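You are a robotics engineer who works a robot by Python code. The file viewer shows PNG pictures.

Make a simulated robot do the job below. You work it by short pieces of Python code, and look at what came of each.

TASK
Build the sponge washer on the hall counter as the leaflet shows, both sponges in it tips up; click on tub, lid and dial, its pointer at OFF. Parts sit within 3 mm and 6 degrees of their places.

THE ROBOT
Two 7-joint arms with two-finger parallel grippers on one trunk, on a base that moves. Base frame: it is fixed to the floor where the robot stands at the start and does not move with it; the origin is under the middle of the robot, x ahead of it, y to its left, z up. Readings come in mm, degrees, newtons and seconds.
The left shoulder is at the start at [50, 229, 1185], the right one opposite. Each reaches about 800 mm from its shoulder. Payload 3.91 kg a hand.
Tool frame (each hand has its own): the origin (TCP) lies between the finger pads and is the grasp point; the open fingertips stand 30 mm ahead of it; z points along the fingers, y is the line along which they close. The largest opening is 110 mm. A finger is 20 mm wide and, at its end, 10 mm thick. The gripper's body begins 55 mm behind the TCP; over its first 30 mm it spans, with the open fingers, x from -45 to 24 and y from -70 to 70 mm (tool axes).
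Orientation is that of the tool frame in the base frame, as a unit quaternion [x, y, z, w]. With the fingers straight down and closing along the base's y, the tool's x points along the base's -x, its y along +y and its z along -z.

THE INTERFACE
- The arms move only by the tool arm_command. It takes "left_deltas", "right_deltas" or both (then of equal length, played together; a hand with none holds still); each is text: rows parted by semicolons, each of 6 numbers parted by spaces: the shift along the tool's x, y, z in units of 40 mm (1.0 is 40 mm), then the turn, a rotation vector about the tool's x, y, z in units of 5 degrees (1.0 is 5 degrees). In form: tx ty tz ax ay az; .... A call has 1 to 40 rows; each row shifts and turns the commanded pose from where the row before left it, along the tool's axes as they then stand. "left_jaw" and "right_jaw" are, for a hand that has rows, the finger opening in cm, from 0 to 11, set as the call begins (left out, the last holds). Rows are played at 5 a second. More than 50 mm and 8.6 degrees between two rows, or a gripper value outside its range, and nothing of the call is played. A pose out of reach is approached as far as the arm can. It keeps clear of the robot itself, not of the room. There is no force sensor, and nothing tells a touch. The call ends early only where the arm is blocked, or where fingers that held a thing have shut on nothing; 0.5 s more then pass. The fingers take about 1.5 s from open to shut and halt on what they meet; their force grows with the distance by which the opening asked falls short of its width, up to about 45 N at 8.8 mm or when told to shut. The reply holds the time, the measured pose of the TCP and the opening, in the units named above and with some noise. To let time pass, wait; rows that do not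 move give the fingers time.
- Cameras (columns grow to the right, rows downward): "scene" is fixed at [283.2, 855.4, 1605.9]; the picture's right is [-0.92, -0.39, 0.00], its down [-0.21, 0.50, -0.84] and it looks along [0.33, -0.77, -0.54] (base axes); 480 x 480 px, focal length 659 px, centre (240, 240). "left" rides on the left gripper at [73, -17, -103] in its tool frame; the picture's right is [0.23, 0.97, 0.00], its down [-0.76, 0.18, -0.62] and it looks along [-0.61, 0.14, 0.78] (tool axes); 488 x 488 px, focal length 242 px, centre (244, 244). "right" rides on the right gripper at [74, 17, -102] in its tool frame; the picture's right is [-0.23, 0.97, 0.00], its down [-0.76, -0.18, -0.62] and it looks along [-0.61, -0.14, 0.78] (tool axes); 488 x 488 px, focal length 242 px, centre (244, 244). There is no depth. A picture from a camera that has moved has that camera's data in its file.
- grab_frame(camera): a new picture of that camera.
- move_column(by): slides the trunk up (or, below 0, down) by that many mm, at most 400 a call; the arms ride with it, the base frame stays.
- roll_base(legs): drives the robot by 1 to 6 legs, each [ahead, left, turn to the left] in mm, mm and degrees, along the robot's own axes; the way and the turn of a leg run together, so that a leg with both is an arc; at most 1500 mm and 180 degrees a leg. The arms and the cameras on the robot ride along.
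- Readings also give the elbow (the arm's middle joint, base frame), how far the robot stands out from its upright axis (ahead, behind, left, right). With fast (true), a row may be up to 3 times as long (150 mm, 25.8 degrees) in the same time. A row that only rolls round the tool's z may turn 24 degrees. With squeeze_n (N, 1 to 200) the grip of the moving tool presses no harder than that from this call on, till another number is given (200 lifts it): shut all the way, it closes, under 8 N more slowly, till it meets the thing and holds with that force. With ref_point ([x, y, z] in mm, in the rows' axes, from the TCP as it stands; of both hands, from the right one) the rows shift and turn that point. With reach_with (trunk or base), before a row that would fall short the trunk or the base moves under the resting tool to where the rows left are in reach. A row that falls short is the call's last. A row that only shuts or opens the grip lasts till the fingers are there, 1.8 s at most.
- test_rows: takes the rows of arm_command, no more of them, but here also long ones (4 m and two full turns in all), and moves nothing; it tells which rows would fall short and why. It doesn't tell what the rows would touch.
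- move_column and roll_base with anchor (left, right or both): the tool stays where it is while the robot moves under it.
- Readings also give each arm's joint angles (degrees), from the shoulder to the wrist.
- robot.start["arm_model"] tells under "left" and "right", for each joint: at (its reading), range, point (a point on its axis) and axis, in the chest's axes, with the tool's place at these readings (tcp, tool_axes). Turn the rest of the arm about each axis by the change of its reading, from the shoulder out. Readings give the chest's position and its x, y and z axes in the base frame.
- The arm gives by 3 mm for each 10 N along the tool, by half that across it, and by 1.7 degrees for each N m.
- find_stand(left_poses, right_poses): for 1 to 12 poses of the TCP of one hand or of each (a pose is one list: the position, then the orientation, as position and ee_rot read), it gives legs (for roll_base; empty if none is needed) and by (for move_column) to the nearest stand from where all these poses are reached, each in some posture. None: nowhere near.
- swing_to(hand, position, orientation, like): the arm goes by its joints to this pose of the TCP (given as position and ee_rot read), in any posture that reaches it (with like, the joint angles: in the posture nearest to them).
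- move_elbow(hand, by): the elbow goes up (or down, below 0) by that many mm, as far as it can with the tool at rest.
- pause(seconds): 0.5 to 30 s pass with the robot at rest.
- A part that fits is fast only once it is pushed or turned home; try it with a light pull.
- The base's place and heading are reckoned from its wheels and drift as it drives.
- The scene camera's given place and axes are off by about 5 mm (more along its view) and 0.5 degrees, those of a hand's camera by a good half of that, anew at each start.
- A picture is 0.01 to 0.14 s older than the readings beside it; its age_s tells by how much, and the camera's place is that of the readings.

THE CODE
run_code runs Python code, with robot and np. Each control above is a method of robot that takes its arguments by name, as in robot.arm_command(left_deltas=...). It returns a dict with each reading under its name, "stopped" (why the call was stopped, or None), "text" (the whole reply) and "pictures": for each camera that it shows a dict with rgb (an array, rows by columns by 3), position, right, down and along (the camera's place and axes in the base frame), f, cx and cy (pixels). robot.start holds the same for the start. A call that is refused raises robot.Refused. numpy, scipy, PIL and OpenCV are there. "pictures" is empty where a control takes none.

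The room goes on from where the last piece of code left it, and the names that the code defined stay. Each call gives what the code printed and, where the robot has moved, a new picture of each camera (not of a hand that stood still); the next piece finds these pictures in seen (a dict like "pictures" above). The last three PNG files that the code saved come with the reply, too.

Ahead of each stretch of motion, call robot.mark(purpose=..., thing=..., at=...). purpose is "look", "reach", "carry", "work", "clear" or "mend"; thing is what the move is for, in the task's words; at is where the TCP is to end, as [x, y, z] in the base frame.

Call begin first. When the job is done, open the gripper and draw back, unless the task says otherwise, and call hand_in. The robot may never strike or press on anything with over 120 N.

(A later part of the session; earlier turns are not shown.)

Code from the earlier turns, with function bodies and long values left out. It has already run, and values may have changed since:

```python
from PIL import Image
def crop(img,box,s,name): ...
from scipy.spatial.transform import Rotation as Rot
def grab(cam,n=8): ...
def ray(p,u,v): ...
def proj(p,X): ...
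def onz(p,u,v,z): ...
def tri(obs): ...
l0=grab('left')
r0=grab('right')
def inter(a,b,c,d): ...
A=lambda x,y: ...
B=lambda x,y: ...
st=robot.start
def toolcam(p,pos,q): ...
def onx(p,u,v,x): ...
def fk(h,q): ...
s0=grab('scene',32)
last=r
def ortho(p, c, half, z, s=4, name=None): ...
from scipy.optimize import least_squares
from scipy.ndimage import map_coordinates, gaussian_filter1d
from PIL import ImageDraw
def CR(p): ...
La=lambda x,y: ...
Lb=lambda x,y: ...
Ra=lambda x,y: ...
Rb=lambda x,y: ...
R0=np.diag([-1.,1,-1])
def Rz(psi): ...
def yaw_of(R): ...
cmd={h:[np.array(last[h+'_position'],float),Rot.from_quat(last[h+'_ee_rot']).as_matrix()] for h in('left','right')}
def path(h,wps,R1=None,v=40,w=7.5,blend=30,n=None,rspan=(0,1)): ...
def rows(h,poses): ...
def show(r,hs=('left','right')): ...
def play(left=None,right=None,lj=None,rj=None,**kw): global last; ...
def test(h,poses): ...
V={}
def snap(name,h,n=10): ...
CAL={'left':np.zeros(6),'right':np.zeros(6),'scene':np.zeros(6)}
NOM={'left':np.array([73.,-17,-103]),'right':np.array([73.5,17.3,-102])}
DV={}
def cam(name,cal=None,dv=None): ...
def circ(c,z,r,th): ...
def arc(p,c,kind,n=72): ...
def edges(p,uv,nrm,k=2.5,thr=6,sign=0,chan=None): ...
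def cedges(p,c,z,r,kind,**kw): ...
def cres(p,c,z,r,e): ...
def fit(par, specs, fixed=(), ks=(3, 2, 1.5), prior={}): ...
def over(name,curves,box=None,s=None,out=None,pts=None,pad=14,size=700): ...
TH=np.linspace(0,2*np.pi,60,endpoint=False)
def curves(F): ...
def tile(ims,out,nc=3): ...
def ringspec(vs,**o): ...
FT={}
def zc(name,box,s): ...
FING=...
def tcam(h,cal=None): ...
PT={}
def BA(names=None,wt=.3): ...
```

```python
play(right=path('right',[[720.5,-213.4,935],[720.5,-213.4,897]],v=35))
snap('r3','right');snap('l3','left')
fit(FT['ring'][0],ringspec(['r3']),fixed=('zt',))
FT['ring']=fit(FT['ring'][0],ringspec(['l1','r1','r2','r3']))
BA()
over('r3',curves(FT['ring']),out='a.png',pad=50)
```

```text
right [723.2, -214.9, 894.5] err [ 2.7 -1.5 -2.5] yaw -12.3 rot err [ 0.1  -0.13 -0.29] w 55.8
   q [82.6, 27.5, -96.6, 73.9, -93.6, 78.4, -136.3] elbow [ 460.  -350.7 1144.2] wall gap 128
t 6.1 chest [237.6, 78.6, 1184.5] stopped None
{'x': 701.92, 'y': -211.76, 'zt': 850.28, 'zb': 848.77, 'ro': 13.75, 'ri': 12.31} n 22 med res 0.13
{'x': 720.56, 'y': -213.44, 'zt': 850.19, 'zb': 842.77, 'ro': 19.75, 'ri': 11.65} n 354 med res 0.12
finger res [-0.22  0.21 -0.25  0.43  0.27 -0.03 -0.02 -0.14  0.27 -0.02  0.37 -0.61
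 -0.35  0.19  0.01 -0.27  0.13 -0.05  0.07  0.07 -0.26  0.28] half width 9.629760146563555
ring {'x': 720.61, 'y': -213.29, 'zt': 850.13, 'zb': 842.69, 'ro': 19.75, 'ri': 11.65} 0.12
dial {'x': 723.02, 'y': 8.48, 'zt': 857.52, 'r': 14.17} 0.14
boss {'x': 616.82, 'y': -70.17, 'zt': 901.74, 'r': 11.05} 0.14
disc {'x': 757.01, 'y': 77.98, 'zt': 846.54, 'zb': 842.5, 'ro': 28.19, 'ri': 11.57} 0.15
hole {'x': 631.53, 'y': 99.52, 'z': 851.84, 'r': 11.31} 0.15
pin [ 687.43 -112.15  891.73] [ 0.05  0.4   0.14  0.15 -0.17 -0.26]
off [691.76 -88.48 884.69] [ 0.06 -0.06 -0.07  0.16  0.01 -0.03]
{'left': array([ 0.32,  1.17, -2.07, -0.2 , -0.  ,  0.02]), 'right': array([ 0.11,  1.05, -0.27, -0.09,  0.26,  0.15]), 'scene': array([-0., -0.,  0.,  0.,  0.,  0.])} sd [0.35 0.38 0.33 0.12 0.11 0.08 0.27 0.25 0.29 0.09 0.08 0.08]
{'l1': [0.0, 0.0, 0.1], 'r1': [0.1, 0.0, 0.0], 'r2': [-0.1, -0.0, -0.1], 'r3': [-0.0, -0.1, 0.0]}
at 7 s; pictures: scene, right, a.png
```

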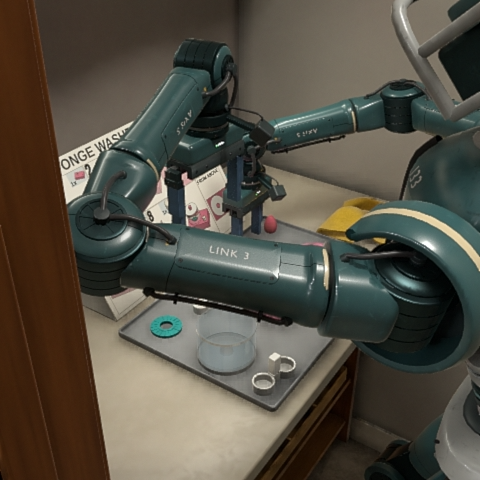

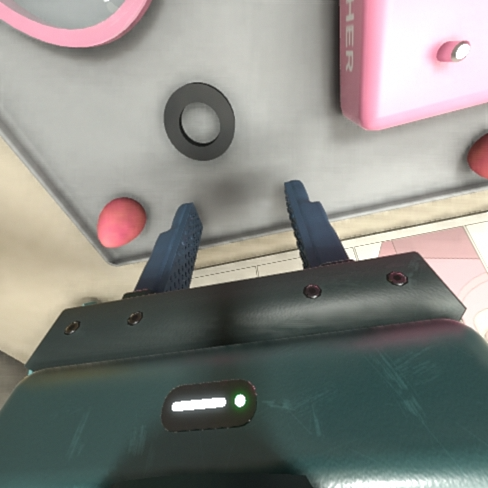

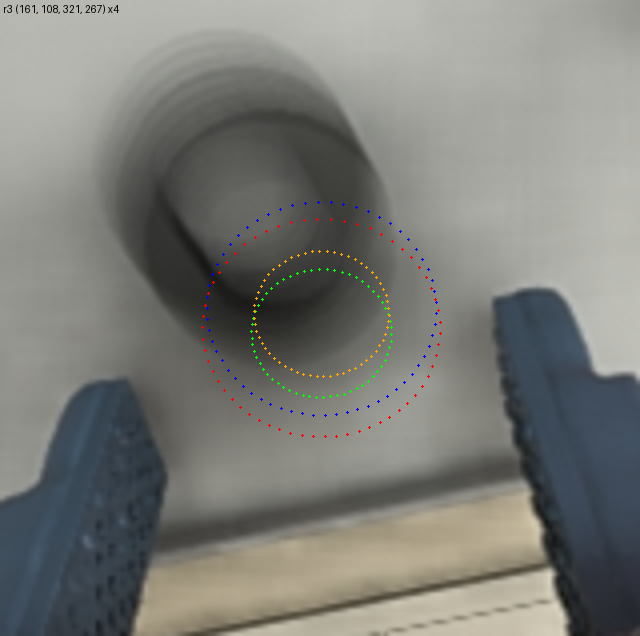

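```python
print(last['text'])
print('at call end',last['pictures']['right']['position'] if 'right' in last['pictures'] else None)
print('seen',seen['right']['position'],seen['right']['along'])
for i in range(3):
    for h in('right','left'):
        f=robot.grab_frame(camera=h)['pictures'][h];print(h,f['position'],np.array(f['along']).tolist(),f['age_s'])
print(V['r3']['position'],V['l3']['position'],V['l2']['position'])
tile([Image.fromarray(grab(h,1)['rgb'].astype(np.uint8)).resize((700,700),Image.LANCZOS) for h in('left','right')],'a.png')
```

```text
clock: 6.1
left_position: [652.7, 108.8, 1147.6]
left_ee_rot: [0.135, 0.991, 0.0, 0.001]
left_gripper_width: 110.0
left_joint angles: [101.9, 39.2, -75.2, 109.7, -73.2, 107.4, -105.7]
left_elbow: [632.5, 393.0, 1242.9]
right_position: [723.2, -214.9, 894.5]
right_ee_rot: [0.107, 0.994, 0.001, 0.001]
right_gripper_width: 55.8
right_joint angles: [82.6, 27.5, -96.6, 73.9, -93.6, 78.4, -136.3]
right_elbow: [460.0, -350.7, 1144.2]
right joints allow a turn about the tool's z of: [310.0, -30.0]
trunk travel left (down, up): [-405.0, 98.0]
robot x, y, heading: [235.3, 78.3, -15.6]
stands out: [594.0, 295.0, 475.0, 421.0]
chest position: [237.6, 78.6, 1184.5]
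chest axes: [[0.9631, -0.269, 0.0], [0.269, 0.9631, 0.0], [0.0, 0.0, 1.0]]
at call end None
seen [ 653.2 -181.3  998.8] [ 0.56 -0.27 -0.78]
right [ 653.2 -181.3  998.8] [0.5649, -0.2663, -0.781] 0.038
left [ 577.5  112.9 1250.8] [0.6242, -0.0253, -0.7808] 0.038
right [ 653.2 -181.3  998.8] [0.5649, -0.2663, -0.781] 0.038
left [ 577.5  112.9 1250.8] [0.6242, -0.0253, -0.7808] 0.038
right [ 653.2 -181.3  998.8] [0.5649, -0.2663, -0.781] 0.038
left [ 577.5  112.9 1250.8] [0.6242, -0.0253, -0.7808] 0.038
[ 653.16 -181.45  998.5 ] [ 577.5  112.9 1250.8] [ 577.4  113.  1250.8]
at 7 s; pictures: a.png
```

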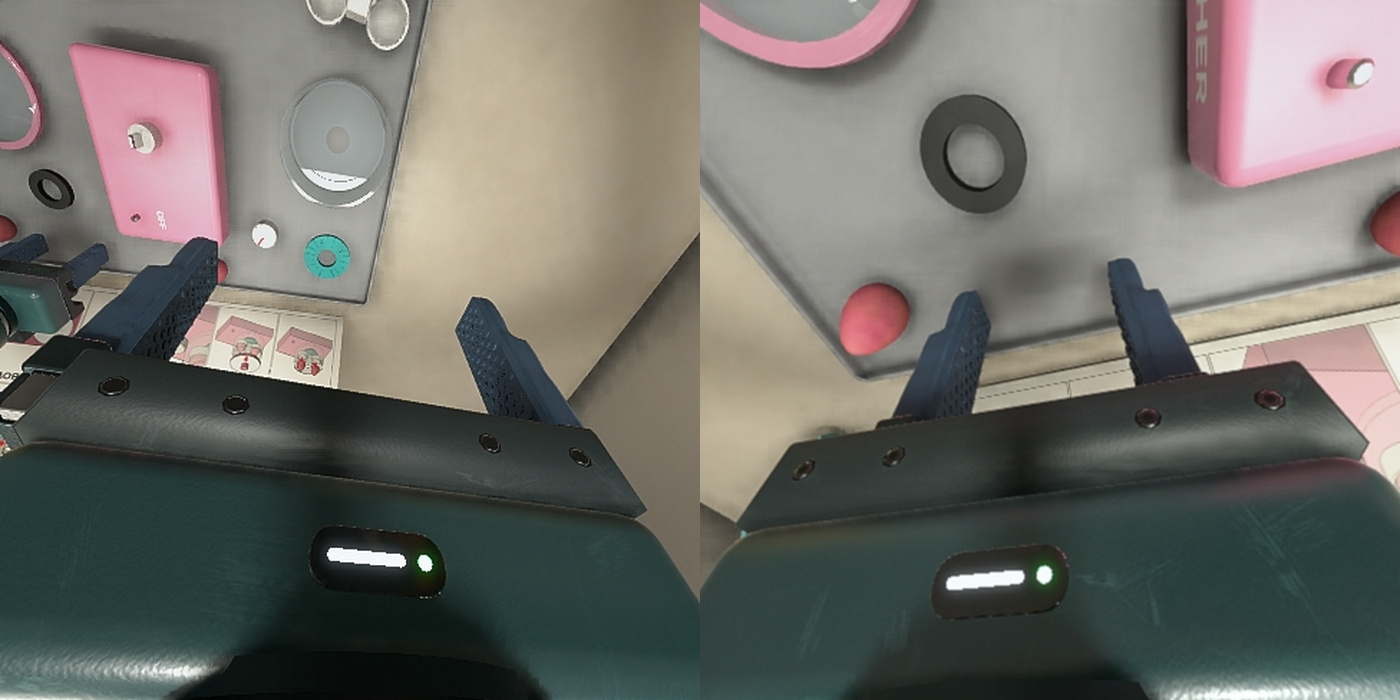

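```python
import time
def settle(h):
    h='left' if h=='scene' else h
    a=None
    for i in range(12):
        b=np.r_[robot.grab_frame(camera='left')['pictures']['left']['position'],robot.grab_frame(camera='right')['pictures']['right']['position']]
        if a is not None and np.abs(a-b).max()<.05:break
        a=b;time.sleep(.15)
def snap(name,h,n=8,wait=True):
    if wait:settle(h)
    p=grab(h,n);p['h']=h
    if h!='scene':
        p['R']=CR(p)@MT[h].T;p['tcp']=p['position']-p['R']@NOM[h];p['cmd']=list(cmd[h]);p['w']=last[h+'_gripper_width']
        print(name,'tcp',p['tcp'],'err',p['tcp']-cmd[h][0],'yaw %.2f'%yaw_of(p['R']),'tilt',np.degrees(p['R'][:2,2]))
    V[name]=p;DV.pop(name,None);return p
MT={h:Rot.from_matrix([Rot.from_quat(st[h+'_ee_rot']).as_matrix().T@CR(p0)]+[V[v]['R'].T@CR(V[v]) for v in vs]).mean().as_matrix() for h,p0,vs in[('left',l0,['l1','l2','l3']),('right',r0,['r1','r2'])]}
for v in['l1','l2','l3','r1','r2']:
    p=V[v];p['R']=CR(p)@MT[p['h']].T;p['tcp']=p['position']-p['R']@NOM[p['h']]
FT['ring']=fit(FT['ring'][0],ringspec(['l1','r1','r2']))
snap('r3','right');snap('l3','left')
g=onz(cam('r3'),199,122,850.2);print(g)
FT['ring2']=fit(dict(FT['ring'][0],x=g[0],y=g[1]),ringspec(['l3','r3']))
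print(proj(cam('r3'),[687.4,-112.2,891.7]))
tile([over(v,curves(FT['ring2']),size=500) for v in['l3','r3']]+[zc('r3',(430,25,480,75),10)],'a.png')
```

```text
{'x': 720.91, 'y': -213.37, 'zt': 849.64, 'zb': 842.19, 'ro': 19.79, 'ri': 11.67} n 351 med res 0.12
r3 tcp [ 721.63 -213.57  896.91] err [ 1.13 -0.17 -0.09] yaw -12.22 tilt [0.15 0.11]
l3 tcp [ 652.56  109.74 1147.93] err [-0.04  0.94  0.63] yaw -15.51 tilt [ 0.1  -0.02]
[ 671.45 -215.6   850.2 ]
{'x': 665.23, 'y': -216.94, 'zt': 849.84, 'zb': 842.6, 'ro': 19.96, 'ri': 11.53} n 214 med res 0.15
[457.67  56.19]
at 7 s; pictures: a.png
```

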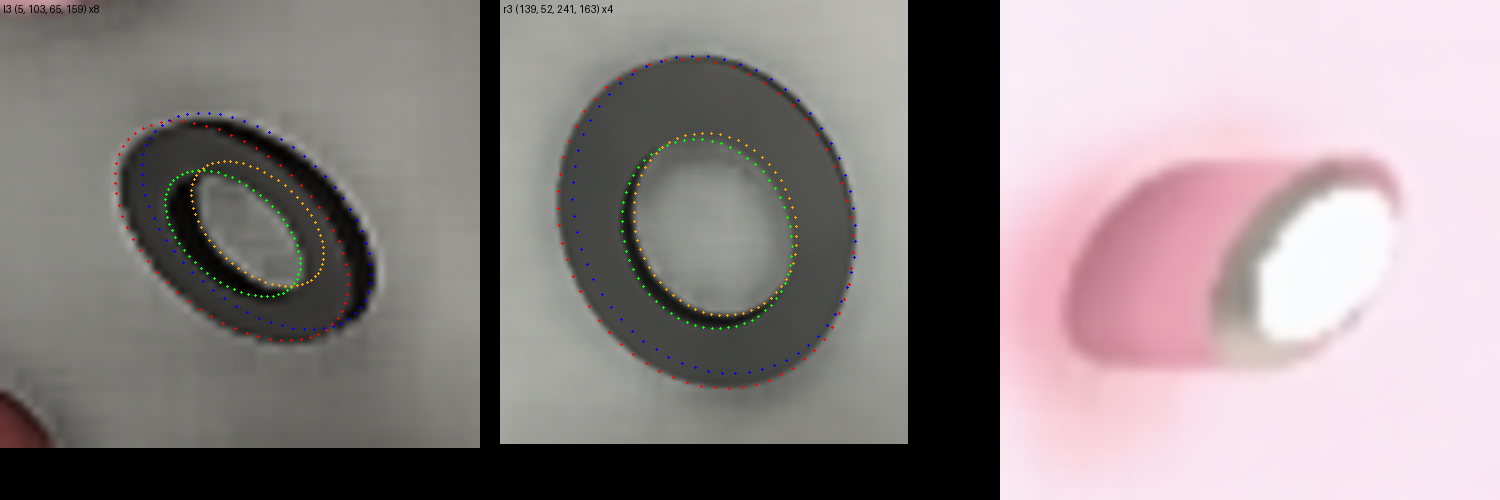

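```python
PT['pin'].append(('r3',463,51.5))
FT['knob']=fit(dict(x=575,y=-228,zt=879,r=12),[(v,'zt','r','all',dict(sign=-1,chan=[1,0,0])) for v in['r1','r2']])
FT.pop('knob')
BA()
for n in FT: FT[n]=fit(FT[n][0],FT[n][1],ks=(1.5,))
BA()
print('base side',onz(cam('r3'),341,5,843),onz(cam('r3'),343,110,843))
```

```text
{'x': 576.8, 'y': -227.24, 'zt': 876.27, 'r': 12.42} n 143 med res 0.14
finger res [-0.17  0.19 -0.23  0.41  0.19  0.01 -0.07 -0.1   0.28 -0.03  0.37 -0.61
 -0.4   0.22 -0.02 -0.27  0.13 -0.05  0.16  0.03 -0.15  0.29] half width 9.625112339081268
ring {'x': 719.58, 'y': -212.42, 'zt': 851.7, 'zb': 844.22, 'ro': 19.62, 'ri': 11.6} 0.09
dial {'x': 722.44, 'y': 8.54, 'zt': 858.08, 'r': 14.14} 0.13
boss {'x': 616.41, 'y': -69.86, 'zt': 902.59, 'r': 11.03} 0.13
disc {'x': 756.38, 'y': 77.91, 'zt': 847.13, 'zb': 843.15, 'ro': 28.13, 'ri': 11.53} 0.16
hole {'x': 631.23, 'y': 99.51, 'z': 852.49, 'r': 11.29} 0.15
ring2 {'x': 665.37, 'y': -216.94, 'zt': 850.58, 'zb': 843.14, 'ro': 19.87, 'ri': 11.52} 0.09
pin [ 686.61 -111.74  893.27] [-0.19  0.41  0.15  0.22  0.15 -0.51 -0.08  0.07]
off [691.22 -88.23 885.42] [ 0.08 -0.04 -0.14  0.18  0.03 -0.04]
{'left': array([ 0.12,  1.51, -2.13, -0.13, -0.1 ,  0.02]), 'right': array([-0.12,  1.18, -0.47,  0.01,  0.25,  0.13]), 'scene': array([ 0.,  0.,  0., -0.,  0.,  0.])} sd [0.32 0.28 0.32 0.1  0.08 0.07 0.23 0.24 0.28 0.07 0.07 0.08]
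{'l1': [0.2, -0.1, 0.0], 'l3': [-0.1, -0.0, -0.0], 'r1': [0.1, -0.1, 0.1], 'r2': [-0.4, 0.4, -0.0], 'r3': [0.3, -0.3, -0.1]}
{'x': 719.56, 'y': -212.4, 'zt': 851.73, 'zb': 844.25, 'ro': 19.62, 'ri': 11.59} n 351 med res 0.12
{'x': 722.46, 'y': 8.59, 'zt': 858.0, 'r': 14.14} n 220 med res 0.12
{'x': 616.42, 'y': -69.86, 'zt': 902.57, 'r': 11.04} n 108 med res 0.12
{'x': 756.34, 'y': 77.91, 'zt': 847.24, 'zb': 843.14, 'ro': 28.09, 'ri': 11.61} n 229 med res 0.13
{'x': 631.23, 'y': 99.53, 'z': 852.53, 'r': 11.31} n 148 med res 0.13
{'x': 665.34, 'y': -216.92, 'zt': 850.55, 'zb': 843.23, 'ro': 19.91, 'ri': 11.53} n 235 med res 0.08
finger res [-0.17  0.18 -0.23  0.41  0.2   0.01 -0.07 -0.09  0.28 -0.03  0.37 -0.61
 -0.4   0.22 -0.03 -0.27  0.13 -0.04  0.16  0.01 -0.15  0.28] half width 9.625519073934223
ring {'x': 719.56, 'y': -212.41, 'zt': 851.74, 'zb': 844.25, 'ro': 19.62, 'ri': 11.59} 0.12
dial {'x': 722.45, 'y': 8.58, 'zt': 858.01, 'r': 14.14} 0.13
boss {'x': 616.43, 'y': -69.86, 'zt': 902.54, 'r': 11.04} 0.13
disc {'x': 756.34, 'y': 77.93, 'zt': 847.33, 'zb': 842.88, 'ro': 28.01, 'ri': 11.78} 0.15
hole {'x': 631.25, 'y': 99.54, 'z': 852.43, 'r': 11.3} 0.13
ring2 {'x': 665.34, 'y': -216.91, 'zt': 850.6, 'zb': 843.27, 'ro': 19.9, 'ri': 11.53} 0.09
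pin [ 686.6  -111.74  893.27] [-0.2   0.4   0.15  0.22  0.15 -0.51 -0.08  0.07]
off [691.22 -88.23 885.41] [ 0.07 -0.04 -0.13  0.18  0.03 -0.04]
{'left': array([ 0.14,  1.51, -2.12, -0.14, -0.11,  0.03]), 'right': array([-0.12,  1.18, -0.47,  0.01,  0.25,  0.13]), 'scene': array([-0.,  0., -0., -0., -0., -0.])} sd [0.32 0.28 0.32 0.1  0.08 0.07 0.23 0.24 0.28 0.07 0.07 0.08]
{'l1': [0.2, -0.1, 0.0], 'l3': [-0.1, -0.0, -0.0], 'r1': [0.1, -0.1, 0.1], 'r2': [-0.4, 0.4, 0.0], 'r3': [0.3, -0.3, -0.1]}
base side [ 658.55 -131.83  843.  ] [ 702.66 -139.45  843.  ]
at 7 s; pictures: none, as the robot has not moved
```

```python
def sync(v):
    p=V[v];cmd[p['h']]=[p['tcp'].copy(),p['R'].copy()]
def hold(h,n=1): return [tuple(cmd[h])]*n
sync('r3')
robot.mark(purpose='reach',thing='seal ring',at=[665.3,-216.9,875])
play(right=path('right',[[665.3,-216.9,897],[665.3,-216.9,875]],Rz(-12),v=16,blend=16))
snap('r4','right')
fit(FT['ring2'][0],ringspec(['r4']),fixed=('zt',))
F=fit(FT['ring2'][0],ringspec(['r4','r3','l3']))
if np.hypot(F[0]['x']-V['r4']['tcp'][0],F[0]['y']-V['r4']['tcp'][1])<1.5 and sum(len(e[0]) for e in F[2])>320:
    FT['ring2']=F
    play(right=hold('right'),rj=0,squeeze_n=15)
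    snap('r5','right')
```

```text
right [665.9, -218.1, 875.0] err [ 0.6 -1.2  0. ] yaw -11.7 rot err [0.02 0.23 0.29] w 55.8
   q [81.9, 35.9, -100.3, 89.3, -96.5, 75.2, -129.1] elbow [ 430.  -385.3 1144.3] wall gap 89
t 8.5 chest [237.5, 78.6, 1184.9] stopped None
r4 tcp [ 664.32 -218.03  874.8 ] err [-0.98 -1.13 -0.2 ] yaw -11.65 tilt [-0.21 -0.08]
{'x': 664.49, 'y': -217.46, 'zt': 850.6, 'zb': 843.23, 'ro': 19.62, 'ri': 11.47} n 120 med res 0.11
{'x': 665.34, 'y': -217.24, 'zt': 849.49, 'zb': 842.4, 'ro': 20.05, 'ri': 11.56} n 348 med res 0.24
right [666.2, -218.3, 874.9] err [ 0.9 -1.4 -0.1] yaw -11.7 rot err [0.01 0.11 0.29] w 38.2
   q [81.8, 36.0, -100.2, 89.3, -96.5, 75.1, -129.2] elbow [ 429.9 -382.9 1145.9] wall gap 91
t 10.0 chest [237.7, 78.7, 1184.9] stopped None
r5 tcp [ 664.59 -217.07  874.76] err [-0.71 -0.17 -0.24] yaw -11.75 tilt [-0.19  0.02]
at 10 s; pictures: scene, right
```

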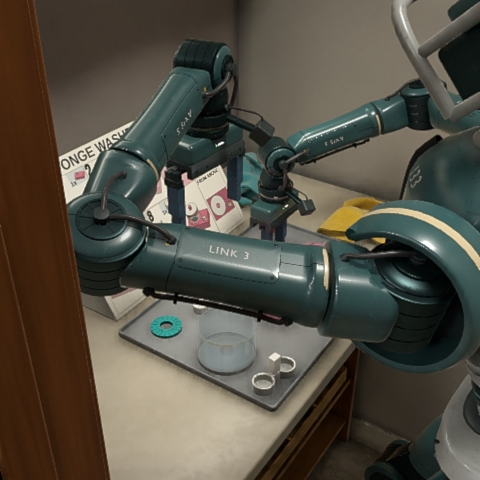

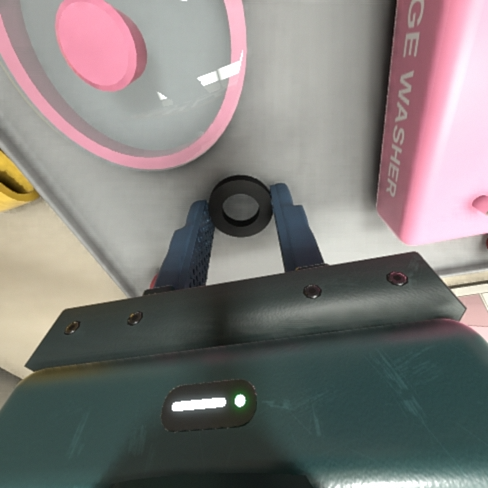

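```python
robot.mark(purpose='carry',thing='seal ring',at=[616.4,-69.9,917])
play(right=path('right',[[665,-217,962],[636,-92,966]],v=32,blend=45))
snap('r6','right');snap('l6','left',wait=False)
def toolview(v):
    # the same picture, in a frame fixed to the tool (x,z flipped so that z is up)
    p=dict(V[v]);M=R0@MT[p['h']]
    p.update(R=R0.copy(),tcp=np.zeros(3),position=R0@NOM[p['h']],right=M[:,0],down=M[:,1],along=M[:,2]);V[v+'t']=p;return v+'t'
Fr=fit(dict(x=0,y=0,zt=-24.2,zb=-31.5,ro=19.7,ri=11.5),ringspec([toolview('r5')]),fixed=('zt',))
Fr=fit(Fr[0],ringspec([toolview('r6')]),fixed=('zt',))
bs=lambda vs,a=130:[(v,'zt','r',[(-a,a)],dict(sign=-1,chan=[0,1,0])) for v in vs]
Fb=fit(FT['boss'][0],bs(['r6']),fixed=('zt',))
tile([over('r6t',curves(Fr)),over('r6',curves(Fb))],'a.png')
```

```text
right [635.4, -91.1, 964.2] err [-0.6  0.9 -1.8] yaw -11.7 rot err [0.02 0.23 0.29] w 38.4
   q [89.3, 25.0, -94.8, 101.0, -91.5, 85.2, -107.8] elbow [ 470.3 -341.7 1183.1] wall gap 139
t 12.2 chest [237.7, 78.6, 1184.9] stopped None
r6 tcp [636.29 -91.42 964.91] err [ 0.29  0.58 -1.09] yaw -11.69 tilt [-0.16  0.01]
l6 tcp [ 652.57  109.73 1147.93] err [-0.03  0.93  0.63] yaw -15.52 tilt [ 0.1  -0.01]
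{'x': -0.08, 'y': -0.14, 'zt': -24.2, 'zb': -31.68, 'ro': 19.69, 'ri': 11.53} n 120 med res 0.10
{'x': 0.02, 'y': -0.17, 'zt': -24.2, 'zb': -32.12, 'ro': 19.56, 'ri': 11.8} n 117 med res 0.12
{'x': 616.39, 'y': -69.82, 'zt': 902.54, 'r': 11.02} n 55 med res 0.12
at 12 s; pictures: scene, right, a.png
```

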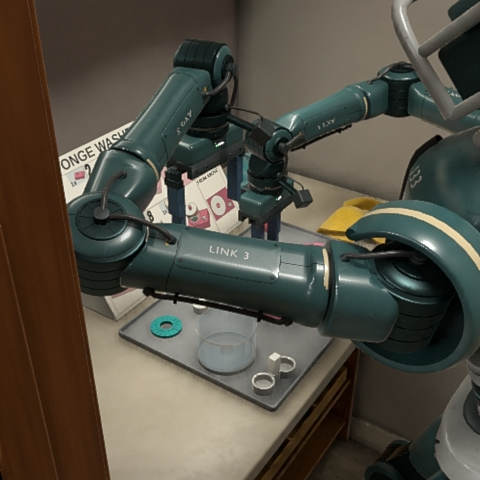

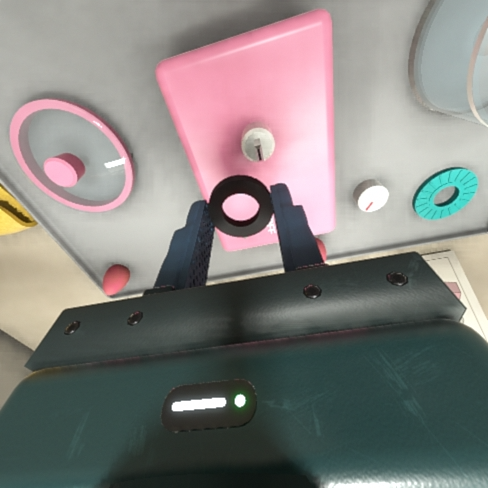

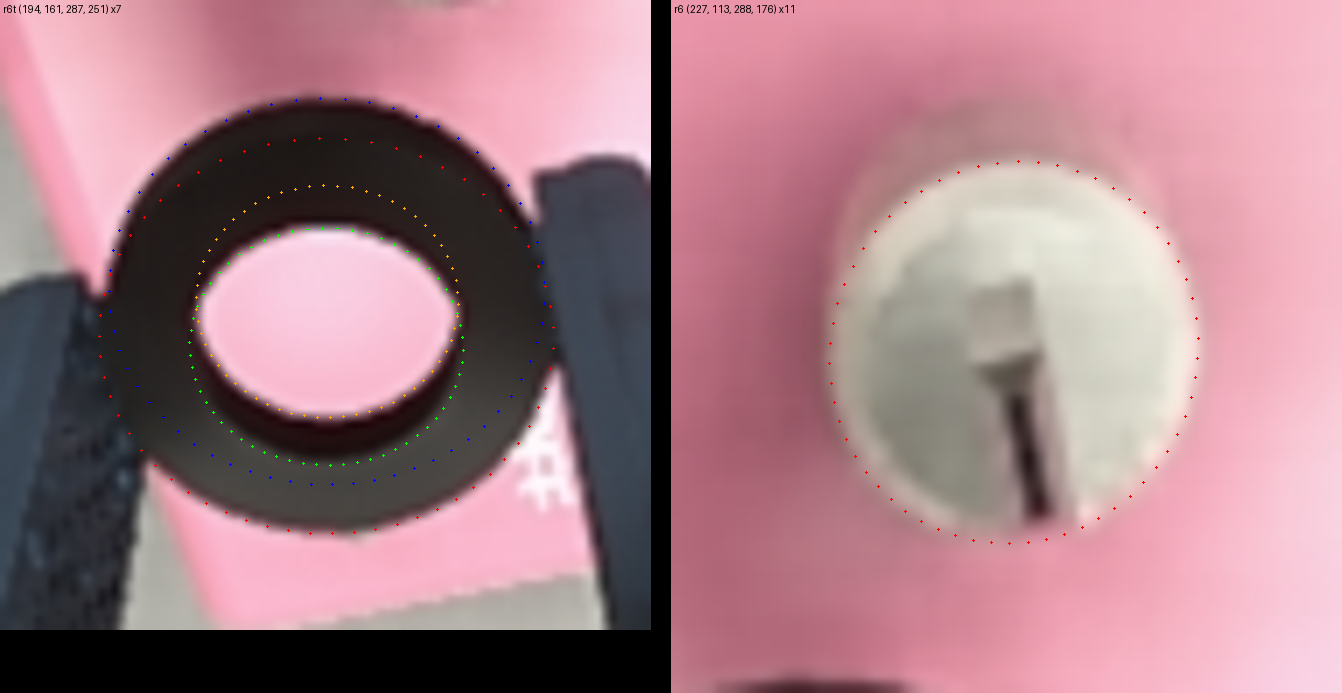

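```python
FT['boss']=fit(FT['boss'][0],bs(['l1','r1','r6']))
FT['dial']=fit(FT['dial'][0],[(v,'zt','r','all',dict(sign=-1)) for v in['l1','r1','r2','r6']])
FT['disc']=fit(FT['disc'][0],ringspec(['l1','r1','r6'],chan=[1,0,0]))
BA()
b=FT['boss'][0]
sync('r6')
play(right=path('right',[[b['x'],b['y']+.15,962],[b['x'],b['y']+.15,938]],v=14,blend=10))
snap('r7','right');snap('l7','left',wait=False)
def held(v,par): 
    p=V[v];return lambda z,r: p['tcp']+circ((par['x'],par['y']),z,r,TH)@(p['R']@R0).T
H=held('r7',Fr[0])
cv=curves(FT['boss'])+[H(-24.2,19.7),H(-31.7,11.55)]
tile([over('r7',cv),over('l7',cv)],'a.png')
```

```text
{'x': 616.41, 'y': -69.84, 'zt': 902.52, 'r': 11.02} n 160 med res 0.13
{'x': 722.49, 'y': 8.75, 'zt': 857.72, 'r': 14.17} n 292 med res 0.13
{'x': 755.98, 'y': 77.95, 'zt': 848.31, 'zb': 843.27, 'ro': 27.8, 'ri': 11.68} n 344 med res 0.13
finger res [-0.16  0.15 -0.24  0.38  0.2   0.04 -0.08 -0.08  0.3  -0.05  0.37 -0.63
 -0.38  0.23 -0.03 -0.3   0.1  -0.05  0.16  0.05 -0.15  0.32] half width 9.624380531648097
ring {'x': 719.69, 'y': -212.43, 'zt': 851.3, 'zb': 843.82, 'ro': 19.64, 'ri': 11.6} 0.10
dial {'x': 722.41, 'y': 8.79, 'zt': 857.71, 'r': 14.17} 0.13
boss {'x': 616.45, 'y': -69.87, 'zt': 902.37, 'r': 11.02} 0.13
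disc {'x': 755.97, 'y': 78.05, 'zt': 848.22, 'zb': 843.24, 'ro': 27.83, 'ri': 11.61} 0.16
hole {'x': 631.09, 'y': 99.65, 'z': 852.55, 'r': 11.3} 0.13
ring2 {'x': 665.43, 'y': -217.53, 'zt': 849.12, 'zb': 841.96, 'ro': 20.03, 'ri': 11.57} 0.10
pin [ 686.71 -111.73  892.65] [-0.08  0.38  0.06  0.15  0.01 -0.42 -0.03  0.06]
off [691.21 -88.15 885.18] [ 0.07 -0.05 -0.18  0.15  0.05 -0.02]
{'left': array([-0.02,  1.42, -2.16, -0.08, -0.06,  0.02]), 'right': array([-0.1 ,  1.1 , -0.49,  0.02,  0.27,  0.12]), 'scene': array([ 0.,  0., -0.,  0.,  0., -0.])} sd [0.29 0.26 0.31 0.09 0.07 0.06 0.21 0.21 0.28 0.06 0.06 0.07]
{'l1': [0.2, -0.1, 0.1], 'l3': [-0.2, 0.0, -0.1], 'r1': [-0.0, -0.1, 0.1], 'r2': [-0.5, 0.4, -0.1], 'r3': [0.3, -0.5, -0.3], 'r4': [0.0, 0.3, 0.3], 'r6': [0.1, -0.1, -0.1]}
right [617.1, -69.9, 938.8] err [ 0.65 -0.18  0.8 ] yaw -11.7 rot err [ 0.01 -0.04 -0.02] w 38.4
   q [88.1, 23.1, -98.0, 104.5, -93.7, 82.1, -102.2] elbow [ 479.  -330.8 1171.3] wall gap 151
t 13.7 chest [237.8, 78.7, 1184.8] stopped None
r7 tcp [615.66 -70.08 939.24] err [-0.79 -0.35  1.24] yaw -11.77 tilt [-0.15 -0.03]
l7 tcp [ 652.67  109.73 1147.94] err [0.07 0.93 0.64] yaw -15.51 tilt [ 0.1  -0.02]
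at 14 s; pictures: scene, right, a.png
```

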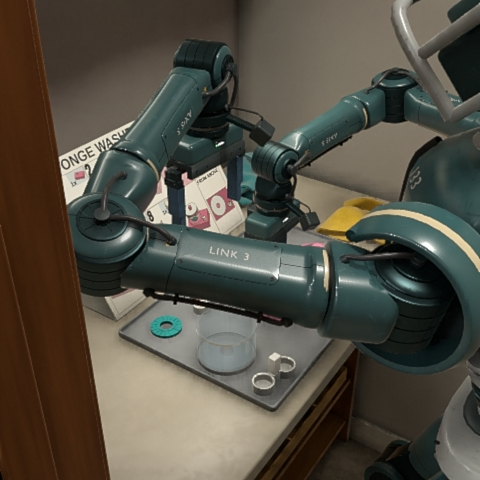

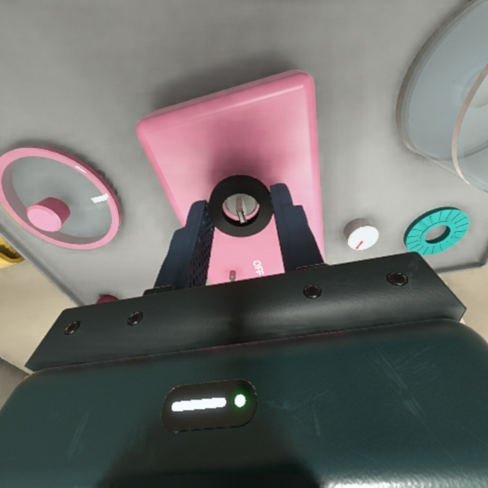

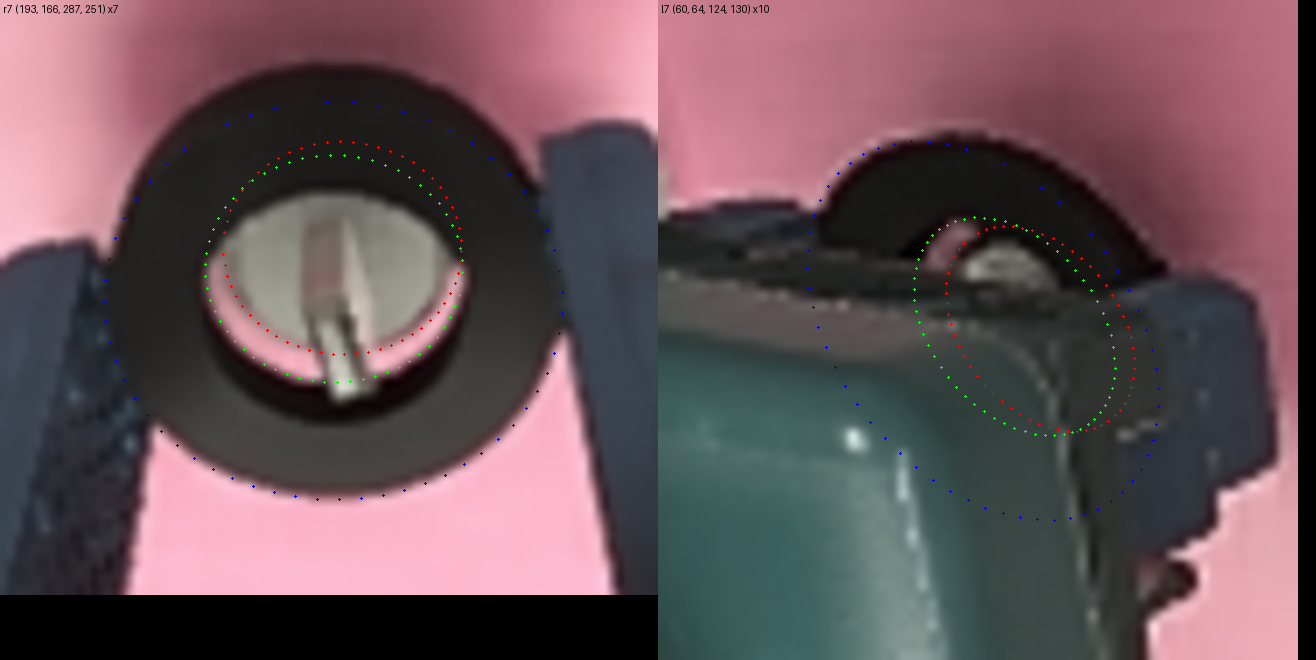

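```python
def reloc(v,L,pr=1.0):
    # L: list of (par, specs) landmarks; finds the shift of this view
    DV[v]=np.zeros(3)
    for k in(2.5,1.5):
        p=cam(v);E=[[cedges(p,(q['x'],q['y']),q[s[1]],q[s[2]],s[3],k=k,**s[4]) for s in sp] for q,sp in L]
        def f(x):
            p=cam(v,dv={v:x})
            return np.concatenate([cres(p,(q['x'],q['y']),q[s[1]],q[s[2]],e) for (q,sp),ee in zip(L,E) for s,e in zip(sp,ee)]+[x*np.array([.3,.3,1])*pr])
        o=least_squares(f,DV[v],loss='soft_l1',f_scale=.3);DV[v]=o.x
    print(v,'shift',o.x,'n',len(o.fun),'res %.2f'%np.median(abs(o.fun)),'tcp',V[v]['tcp']+o.x);return V[v]['tcp']+o.x
ds=lambda v:[(v,'zt','r','all',dict(sign=-1))]
far=lambda v:[(v,'zt','r',[(-170,-95),(95,170)],dict(sign=1,chan=[1,0,0]))]
reloc('r7',[(FT['dial'][0],ds('r7')),(FT['disc'][0],ringspec(['r7'],chan=[1,0,0])),(FT['boss'][0],far('r7'))])
DV.pop('r7')
fit(FT['boss'][0],far('r7'),fixed=('zt','r'));
```

```text
r7 shift [-0.16  0.61 -0.18] n 213 res 0.21 tcp [615.51 -69.46 939.05]
{'x': 616.39, 'y': -70.32, 'zt': 902.37, 'r': 11.02} n 31 med res 0.13
at 14 s; pictures: none, as the robot has not moved
```

```python
c=cmd['right'][0]+[.8,-.15,0];Rr=cmd['right'][1]
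play(right=[(np.r_[c[:2],z],Rr) for z in(936.5,934,931,927,922,918,916.2)])
snap('r8','right')
fit(Fr[0],ringspec([toolview('r8')])[:2],fixed=('zt','ri'))
reloc('r8',[(FT['dial'][0],ds('r8')),(FT['disc'][0],ringspec(['r8'],chan=[1,0,0]))])
H=held('r8',Fr[0])
over('r8',curves(FT['boss'])+[H(-24.2,19.7),H(-31.7,19.7)],out='a.png');
```

```text
right [615.2, -70.4, 916.7] err [-2.05 -0.53  0.5 ] yaw -11.7 rot err [ 0.01 -0.04 -0.02] w 38.4
   q [86.0, 22.8, -99.5, 103.4, -96.0, 80.2, -102.4] elbow [ 477.6 -330.2 1159.4] wall gap 152
t 15.4 chest [237.6, 78.7, 1184.8] stopped None
r8 tcp [616.28 -69.41 916.9 ] err [-0.97  0.46  0.7 ] yaw -11.66 tilt [-0.17 -0.01]
{'x': -0.02, 'y': -0.18, 'zt': -24.2, 'zb': -32.12, 'ro': 19.6, 'ri': 11.8} n 58 med res 0.01
r8 shift [ 0.21 -0.24  0.6 ] n 155 res 0.13 tcp [616.49 -69.65 917.5 ]
at 15 s; pictures: scene, right, a.png
```

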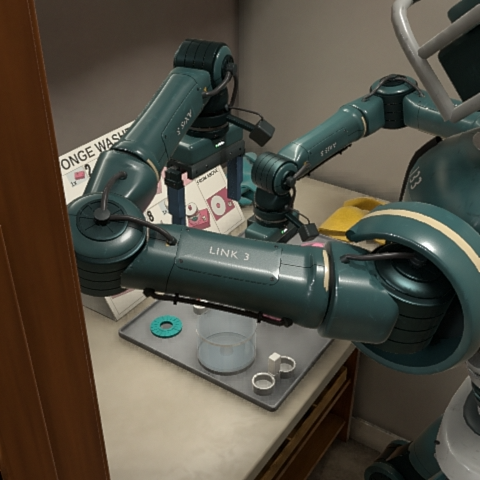

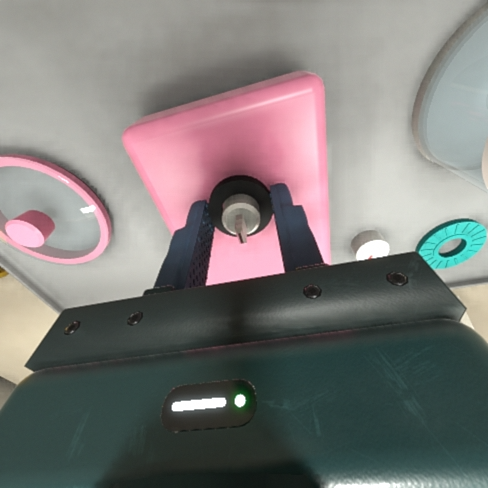

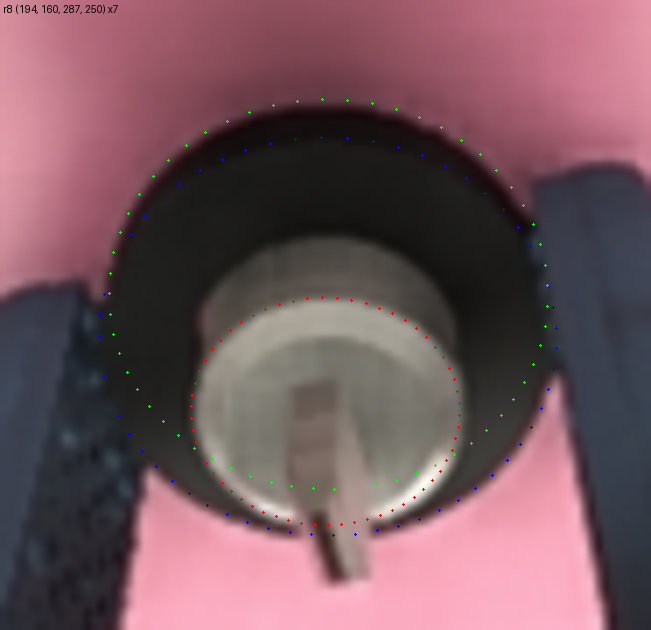

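```python
h_=FT['hole'][0];c=(h_['x'],h_['y'])
T120=np.linspace(0,2*np.pi,90,endpoint=False)
cv=[circ(c,843.3,50,T120),circ(c,852.5,48,T120),circ(c,907,50,T120),circ(c,852.5,11.3,TH)]
tile([over(v,cv,size=720,pad=8) for v in['l1','r1','r6','r7']],'a.png',2)
crop(l0['rgb'],(160,200,230,275),12,'l.png')
```

```text
at 15 s; pictures: a.png, l.png
```

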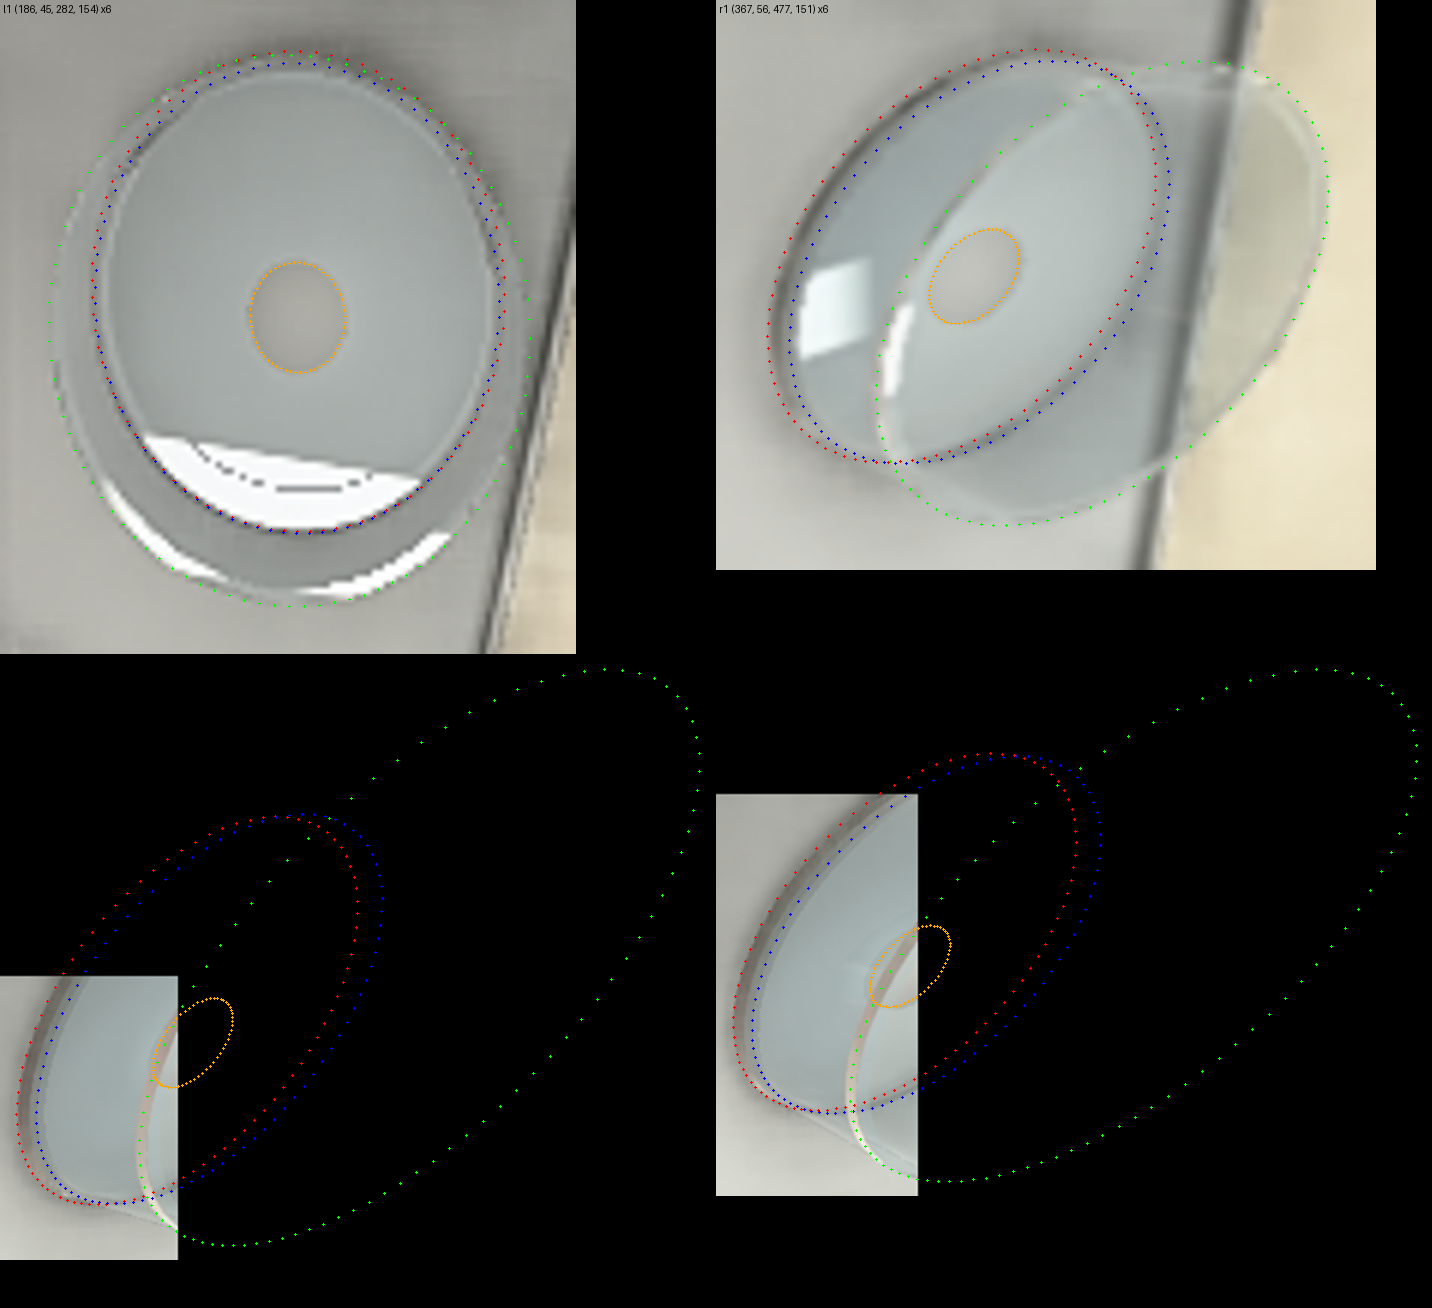

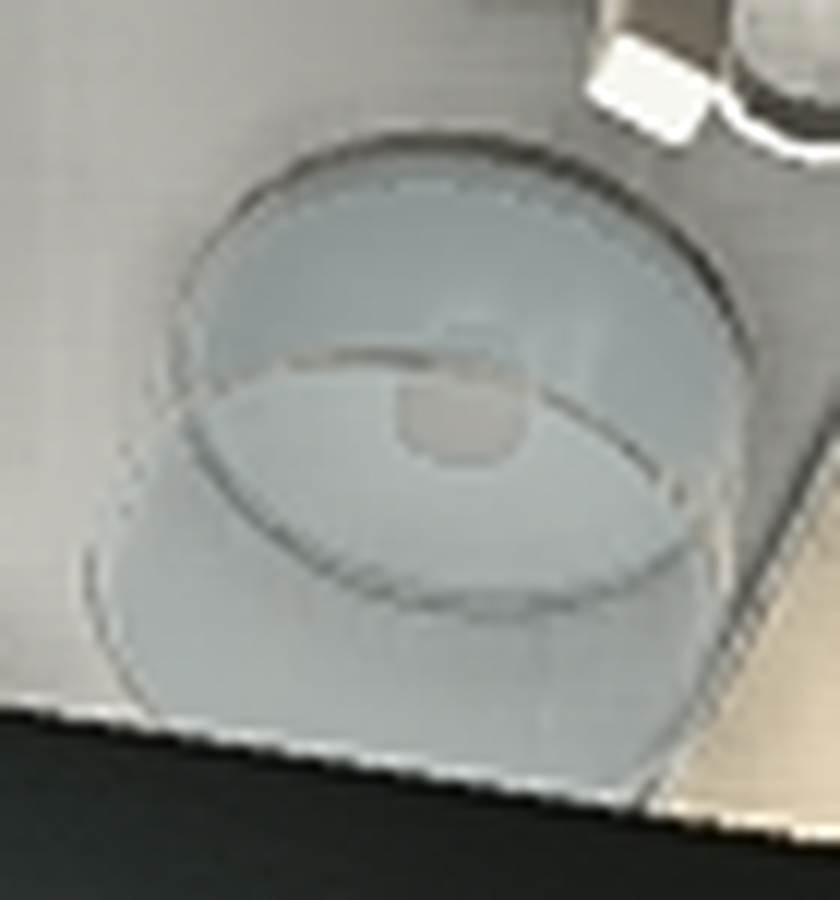

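```python
robot.mark(purpose='clear',thing='seal ring',at=[660,-262,1110])
play(right=hold('right'),rj=52)
P_=path('right',[np.r_[cmd['right'][0][:2],985],[660,-262,1110]],Rz(8),v=42,blend=45,rspan=(.2,1))
print(test('right',P_))
play(right=P_)
sync('l7')
robot.mark(purpose='reach',thing='tub',at=[631,99.6,900])
play(left=path('left',[[631.1,99.6,1010],[631.1,99.6,952]],Rz(-15),v=38,blend=50))
snap('l9','left');snap('r9','right',wait=False)
hs=lambda vs:[(v,'z','r','all',dict(sign=1,chan=[-1,.5,.5],thr=1)) for v in vs]
Fh=fit(FT['hole'][0],hs(['l9']),fixed=('z',))
b=FT['boss'][0]
Fq=fit(dict(x=b['x'],y=b['y'],zt=892.5,zb=885.2,ro=19.7),ringspec(['r9'])[:2],fixed=('zt',))
c=(Fh[0]['x'],Fh[0]['y'])
tile([over('l9',[circ(c,843.3,50,T120),circ(c,906.5,50,T120)]+curves(Fh)),over('r9',curves(Fq)+curves(FT['boss']))],'a.png')
```

```text
right [615.1, -70.2, 916.8] err [-2.15 -0.33  0.6 ] yaw -11.7 rot err [ 0.01 -0.04 -0.02] w 52.3
   q [86.0, 22.8, -99.5, 103.5, -96.0, 80.2, -102.4] elbow [ 477.6 -330.2 1159.4] wall gap 152
t 15.9 chest [237.7, 78.8, 1184.8] stopped None
every row is in reach
right [657.7, -262.1, 1109.5] err [-2.3 -0.1 -0.5] yaw 7.8 rot err [ 0.02 -0.23 -0.2 ] w 52.3
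   q [102.8, 42.2, -87.6, 89.5, -80.5, 100.9, -155.1] elbow [ 399.7 -407.  1238.9] wall gap 62
t 18.4 chest [236.2, 79.9, 1185.6] stopped None
left [632.2, 99.6, 950.5] err [ 1.1  0.  -1.5] yaw -14.9 rot err [-0.    0.    0.05] w 110.0
   q [84.3, 40.7, -92.1, 119.3, -96.6, 87.1, -100.5] elbow [ 634.2  401.8 1156.7] wall gap 82
t 20.3 chest [236.3, 79.8, 1185.5] stopped None
l9 tcp [631.42  99.87 951.28] err [ 0.32  0.27 -0.72] yaw -15.08 tilt [0.06 0.02]
r9 tcp [ 656.9  -261.08 1109.39] err [-3.1   0.92 -0.61] yaw 7.79 tilt [0.07 0.06]
{'x': 631.04, 'y': 99.53, 'z': 852.55, 'r': 11.18} n 75 med res 0.23
{'x': 614.48, 'y': -69.35, 'zt': 892.5, 'zb': 884.96, 'ro': 19.64} n 63 med res 0.09
at 20 s; pictures: scene, right, left, a.png
```

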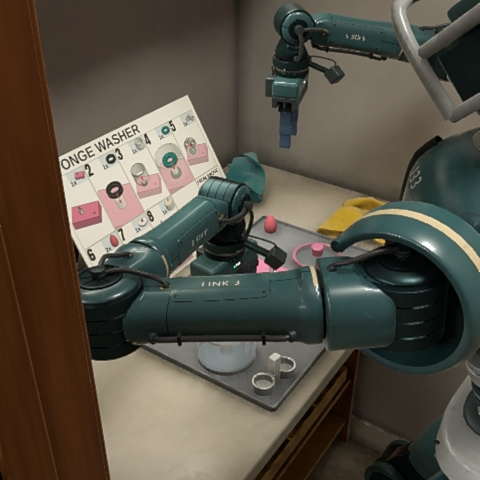

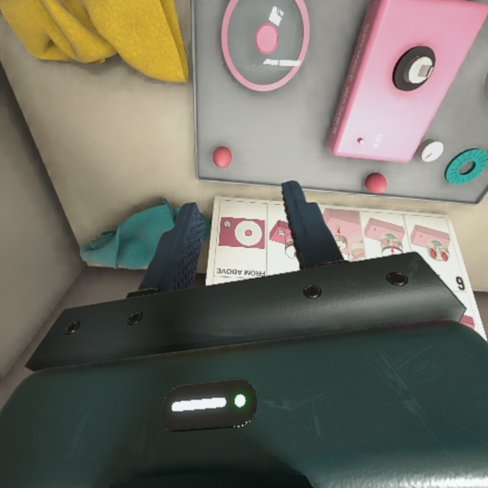

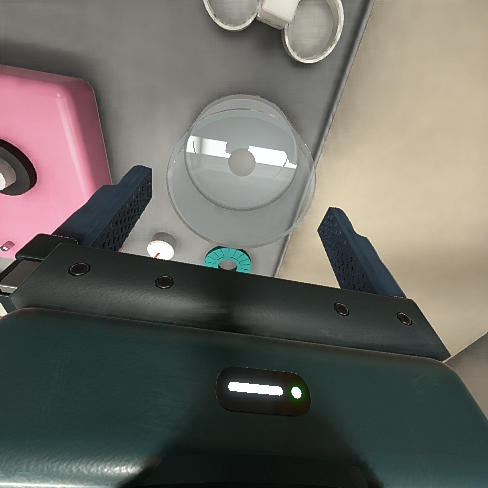

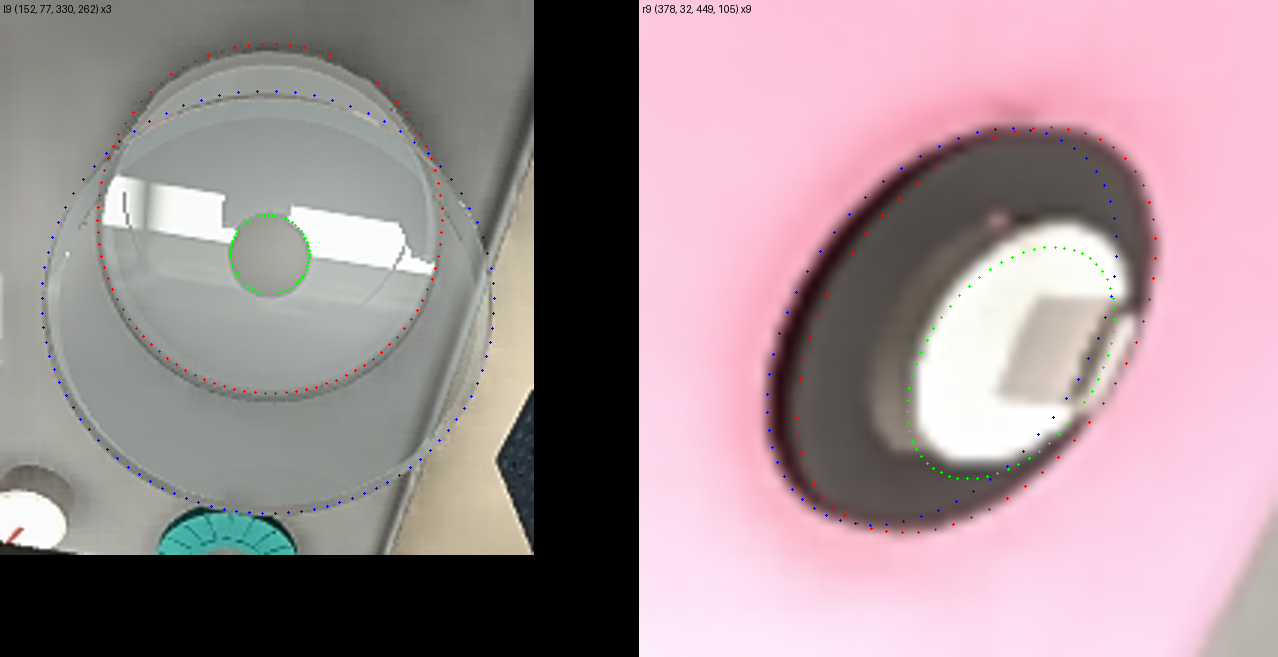

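```python
reloc('r9',[(FT['dial'][0],ds('r9')),(FT['disc'][0],ringspec(['r9'],chan=[1,0,0]))])
fit(FT['boss'][0],bs(['r9']),fixed=('zt',))
Ft=fit(dict(x=631,y=99.5,z=906.5,r=49.6),[('l9','z','r',[(-180,-50),(50,180)],dict(thr=3))],fixed=('z',))
play(left=path('left',[[631.1,99.4,900.5]],v=18))
snap('l10','left')
Fh=fit(FT['hole'][0],hs(['l10']),fixed=('z',))
if np.hypot(Fh[0]['x']-V['l10']['tcp'][0],Fh[0]['y']-V['l10']['tcp'][1])<1.5 and abs(Fh[0]['r']-11.3)<.6:
    play(left=hold('left'),lj=0,squeeze_n=35)
    snap('l11','left')
    Fh=fit(FT['hole'][0],hs(['l11']),fixed=('z',))
    c=(Fh[0]['x'],Fh[0]['y'])
    over('l11',[circ(c,843.3,49.5,T120),circ(c,906.5,49.5,T120)]+curves(Fh),out='a.png',size=1300)
```

```text
r9 shift [ 1.74 -0.99  0.8 ] n 186 res 0.15 tcp [ 658.63 -262.07 1110.19]
{'x': 616.5, 'y': -69.98, 'zt': 902.37, 'r': 11.3} n 55 med res 0.12
{'x': 632.52, 'y': 99.54, 'z': 906.5, 'r': 49.72} n 54 med res 0.29
left [630.8, 99.2, 899.0] err [-0.3 -0.2 -1.5] yaw -14.9 rot err [0.01 0.11 0.05] w 110.0
   q [78.8, 39.8, -95.9, 117.0, -103.6, 82.5, -100.9] elbow [ 634.6  395.3 1136.3] wall gap 88
t 21.8 chest [236.3, 79.8, 1185.5] stopped None
l10 tcp [628.69  99.93 901.14] err [-2.41  0.53  0.64] yaw -15.16 tilt [-0.12  0.06]
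{'x': 629.31, 'y': 100.19, 'z': 852.55, 'r': 11.19} n 75 med res 0.35
left [630.9, 99.4, 899.0] err [-0.2  0.  -1.5] yaw -14.9 rot err [-0.    0.    0.05] w 96.7
   q [78.8, 39.8, -95.9, 117.0, -103.7, 82.5, -100.9] elbow [ 634.6  395.3 1136.3] wall gap 88
t 22.8 chest [236.2, 79.8, 1185.5] stopped None
l11 tcp [628.71 100.1  901.16] err [-2.39  0.7   0.66] yaw -15.15 tilt [-0.11  0.04]
{'x': 629.05, 'y': 100.21, 'z': 852.55, 'r': 11.35} n 75 med res 0.27
at 23 s; pictures: scene, left, a.png
```

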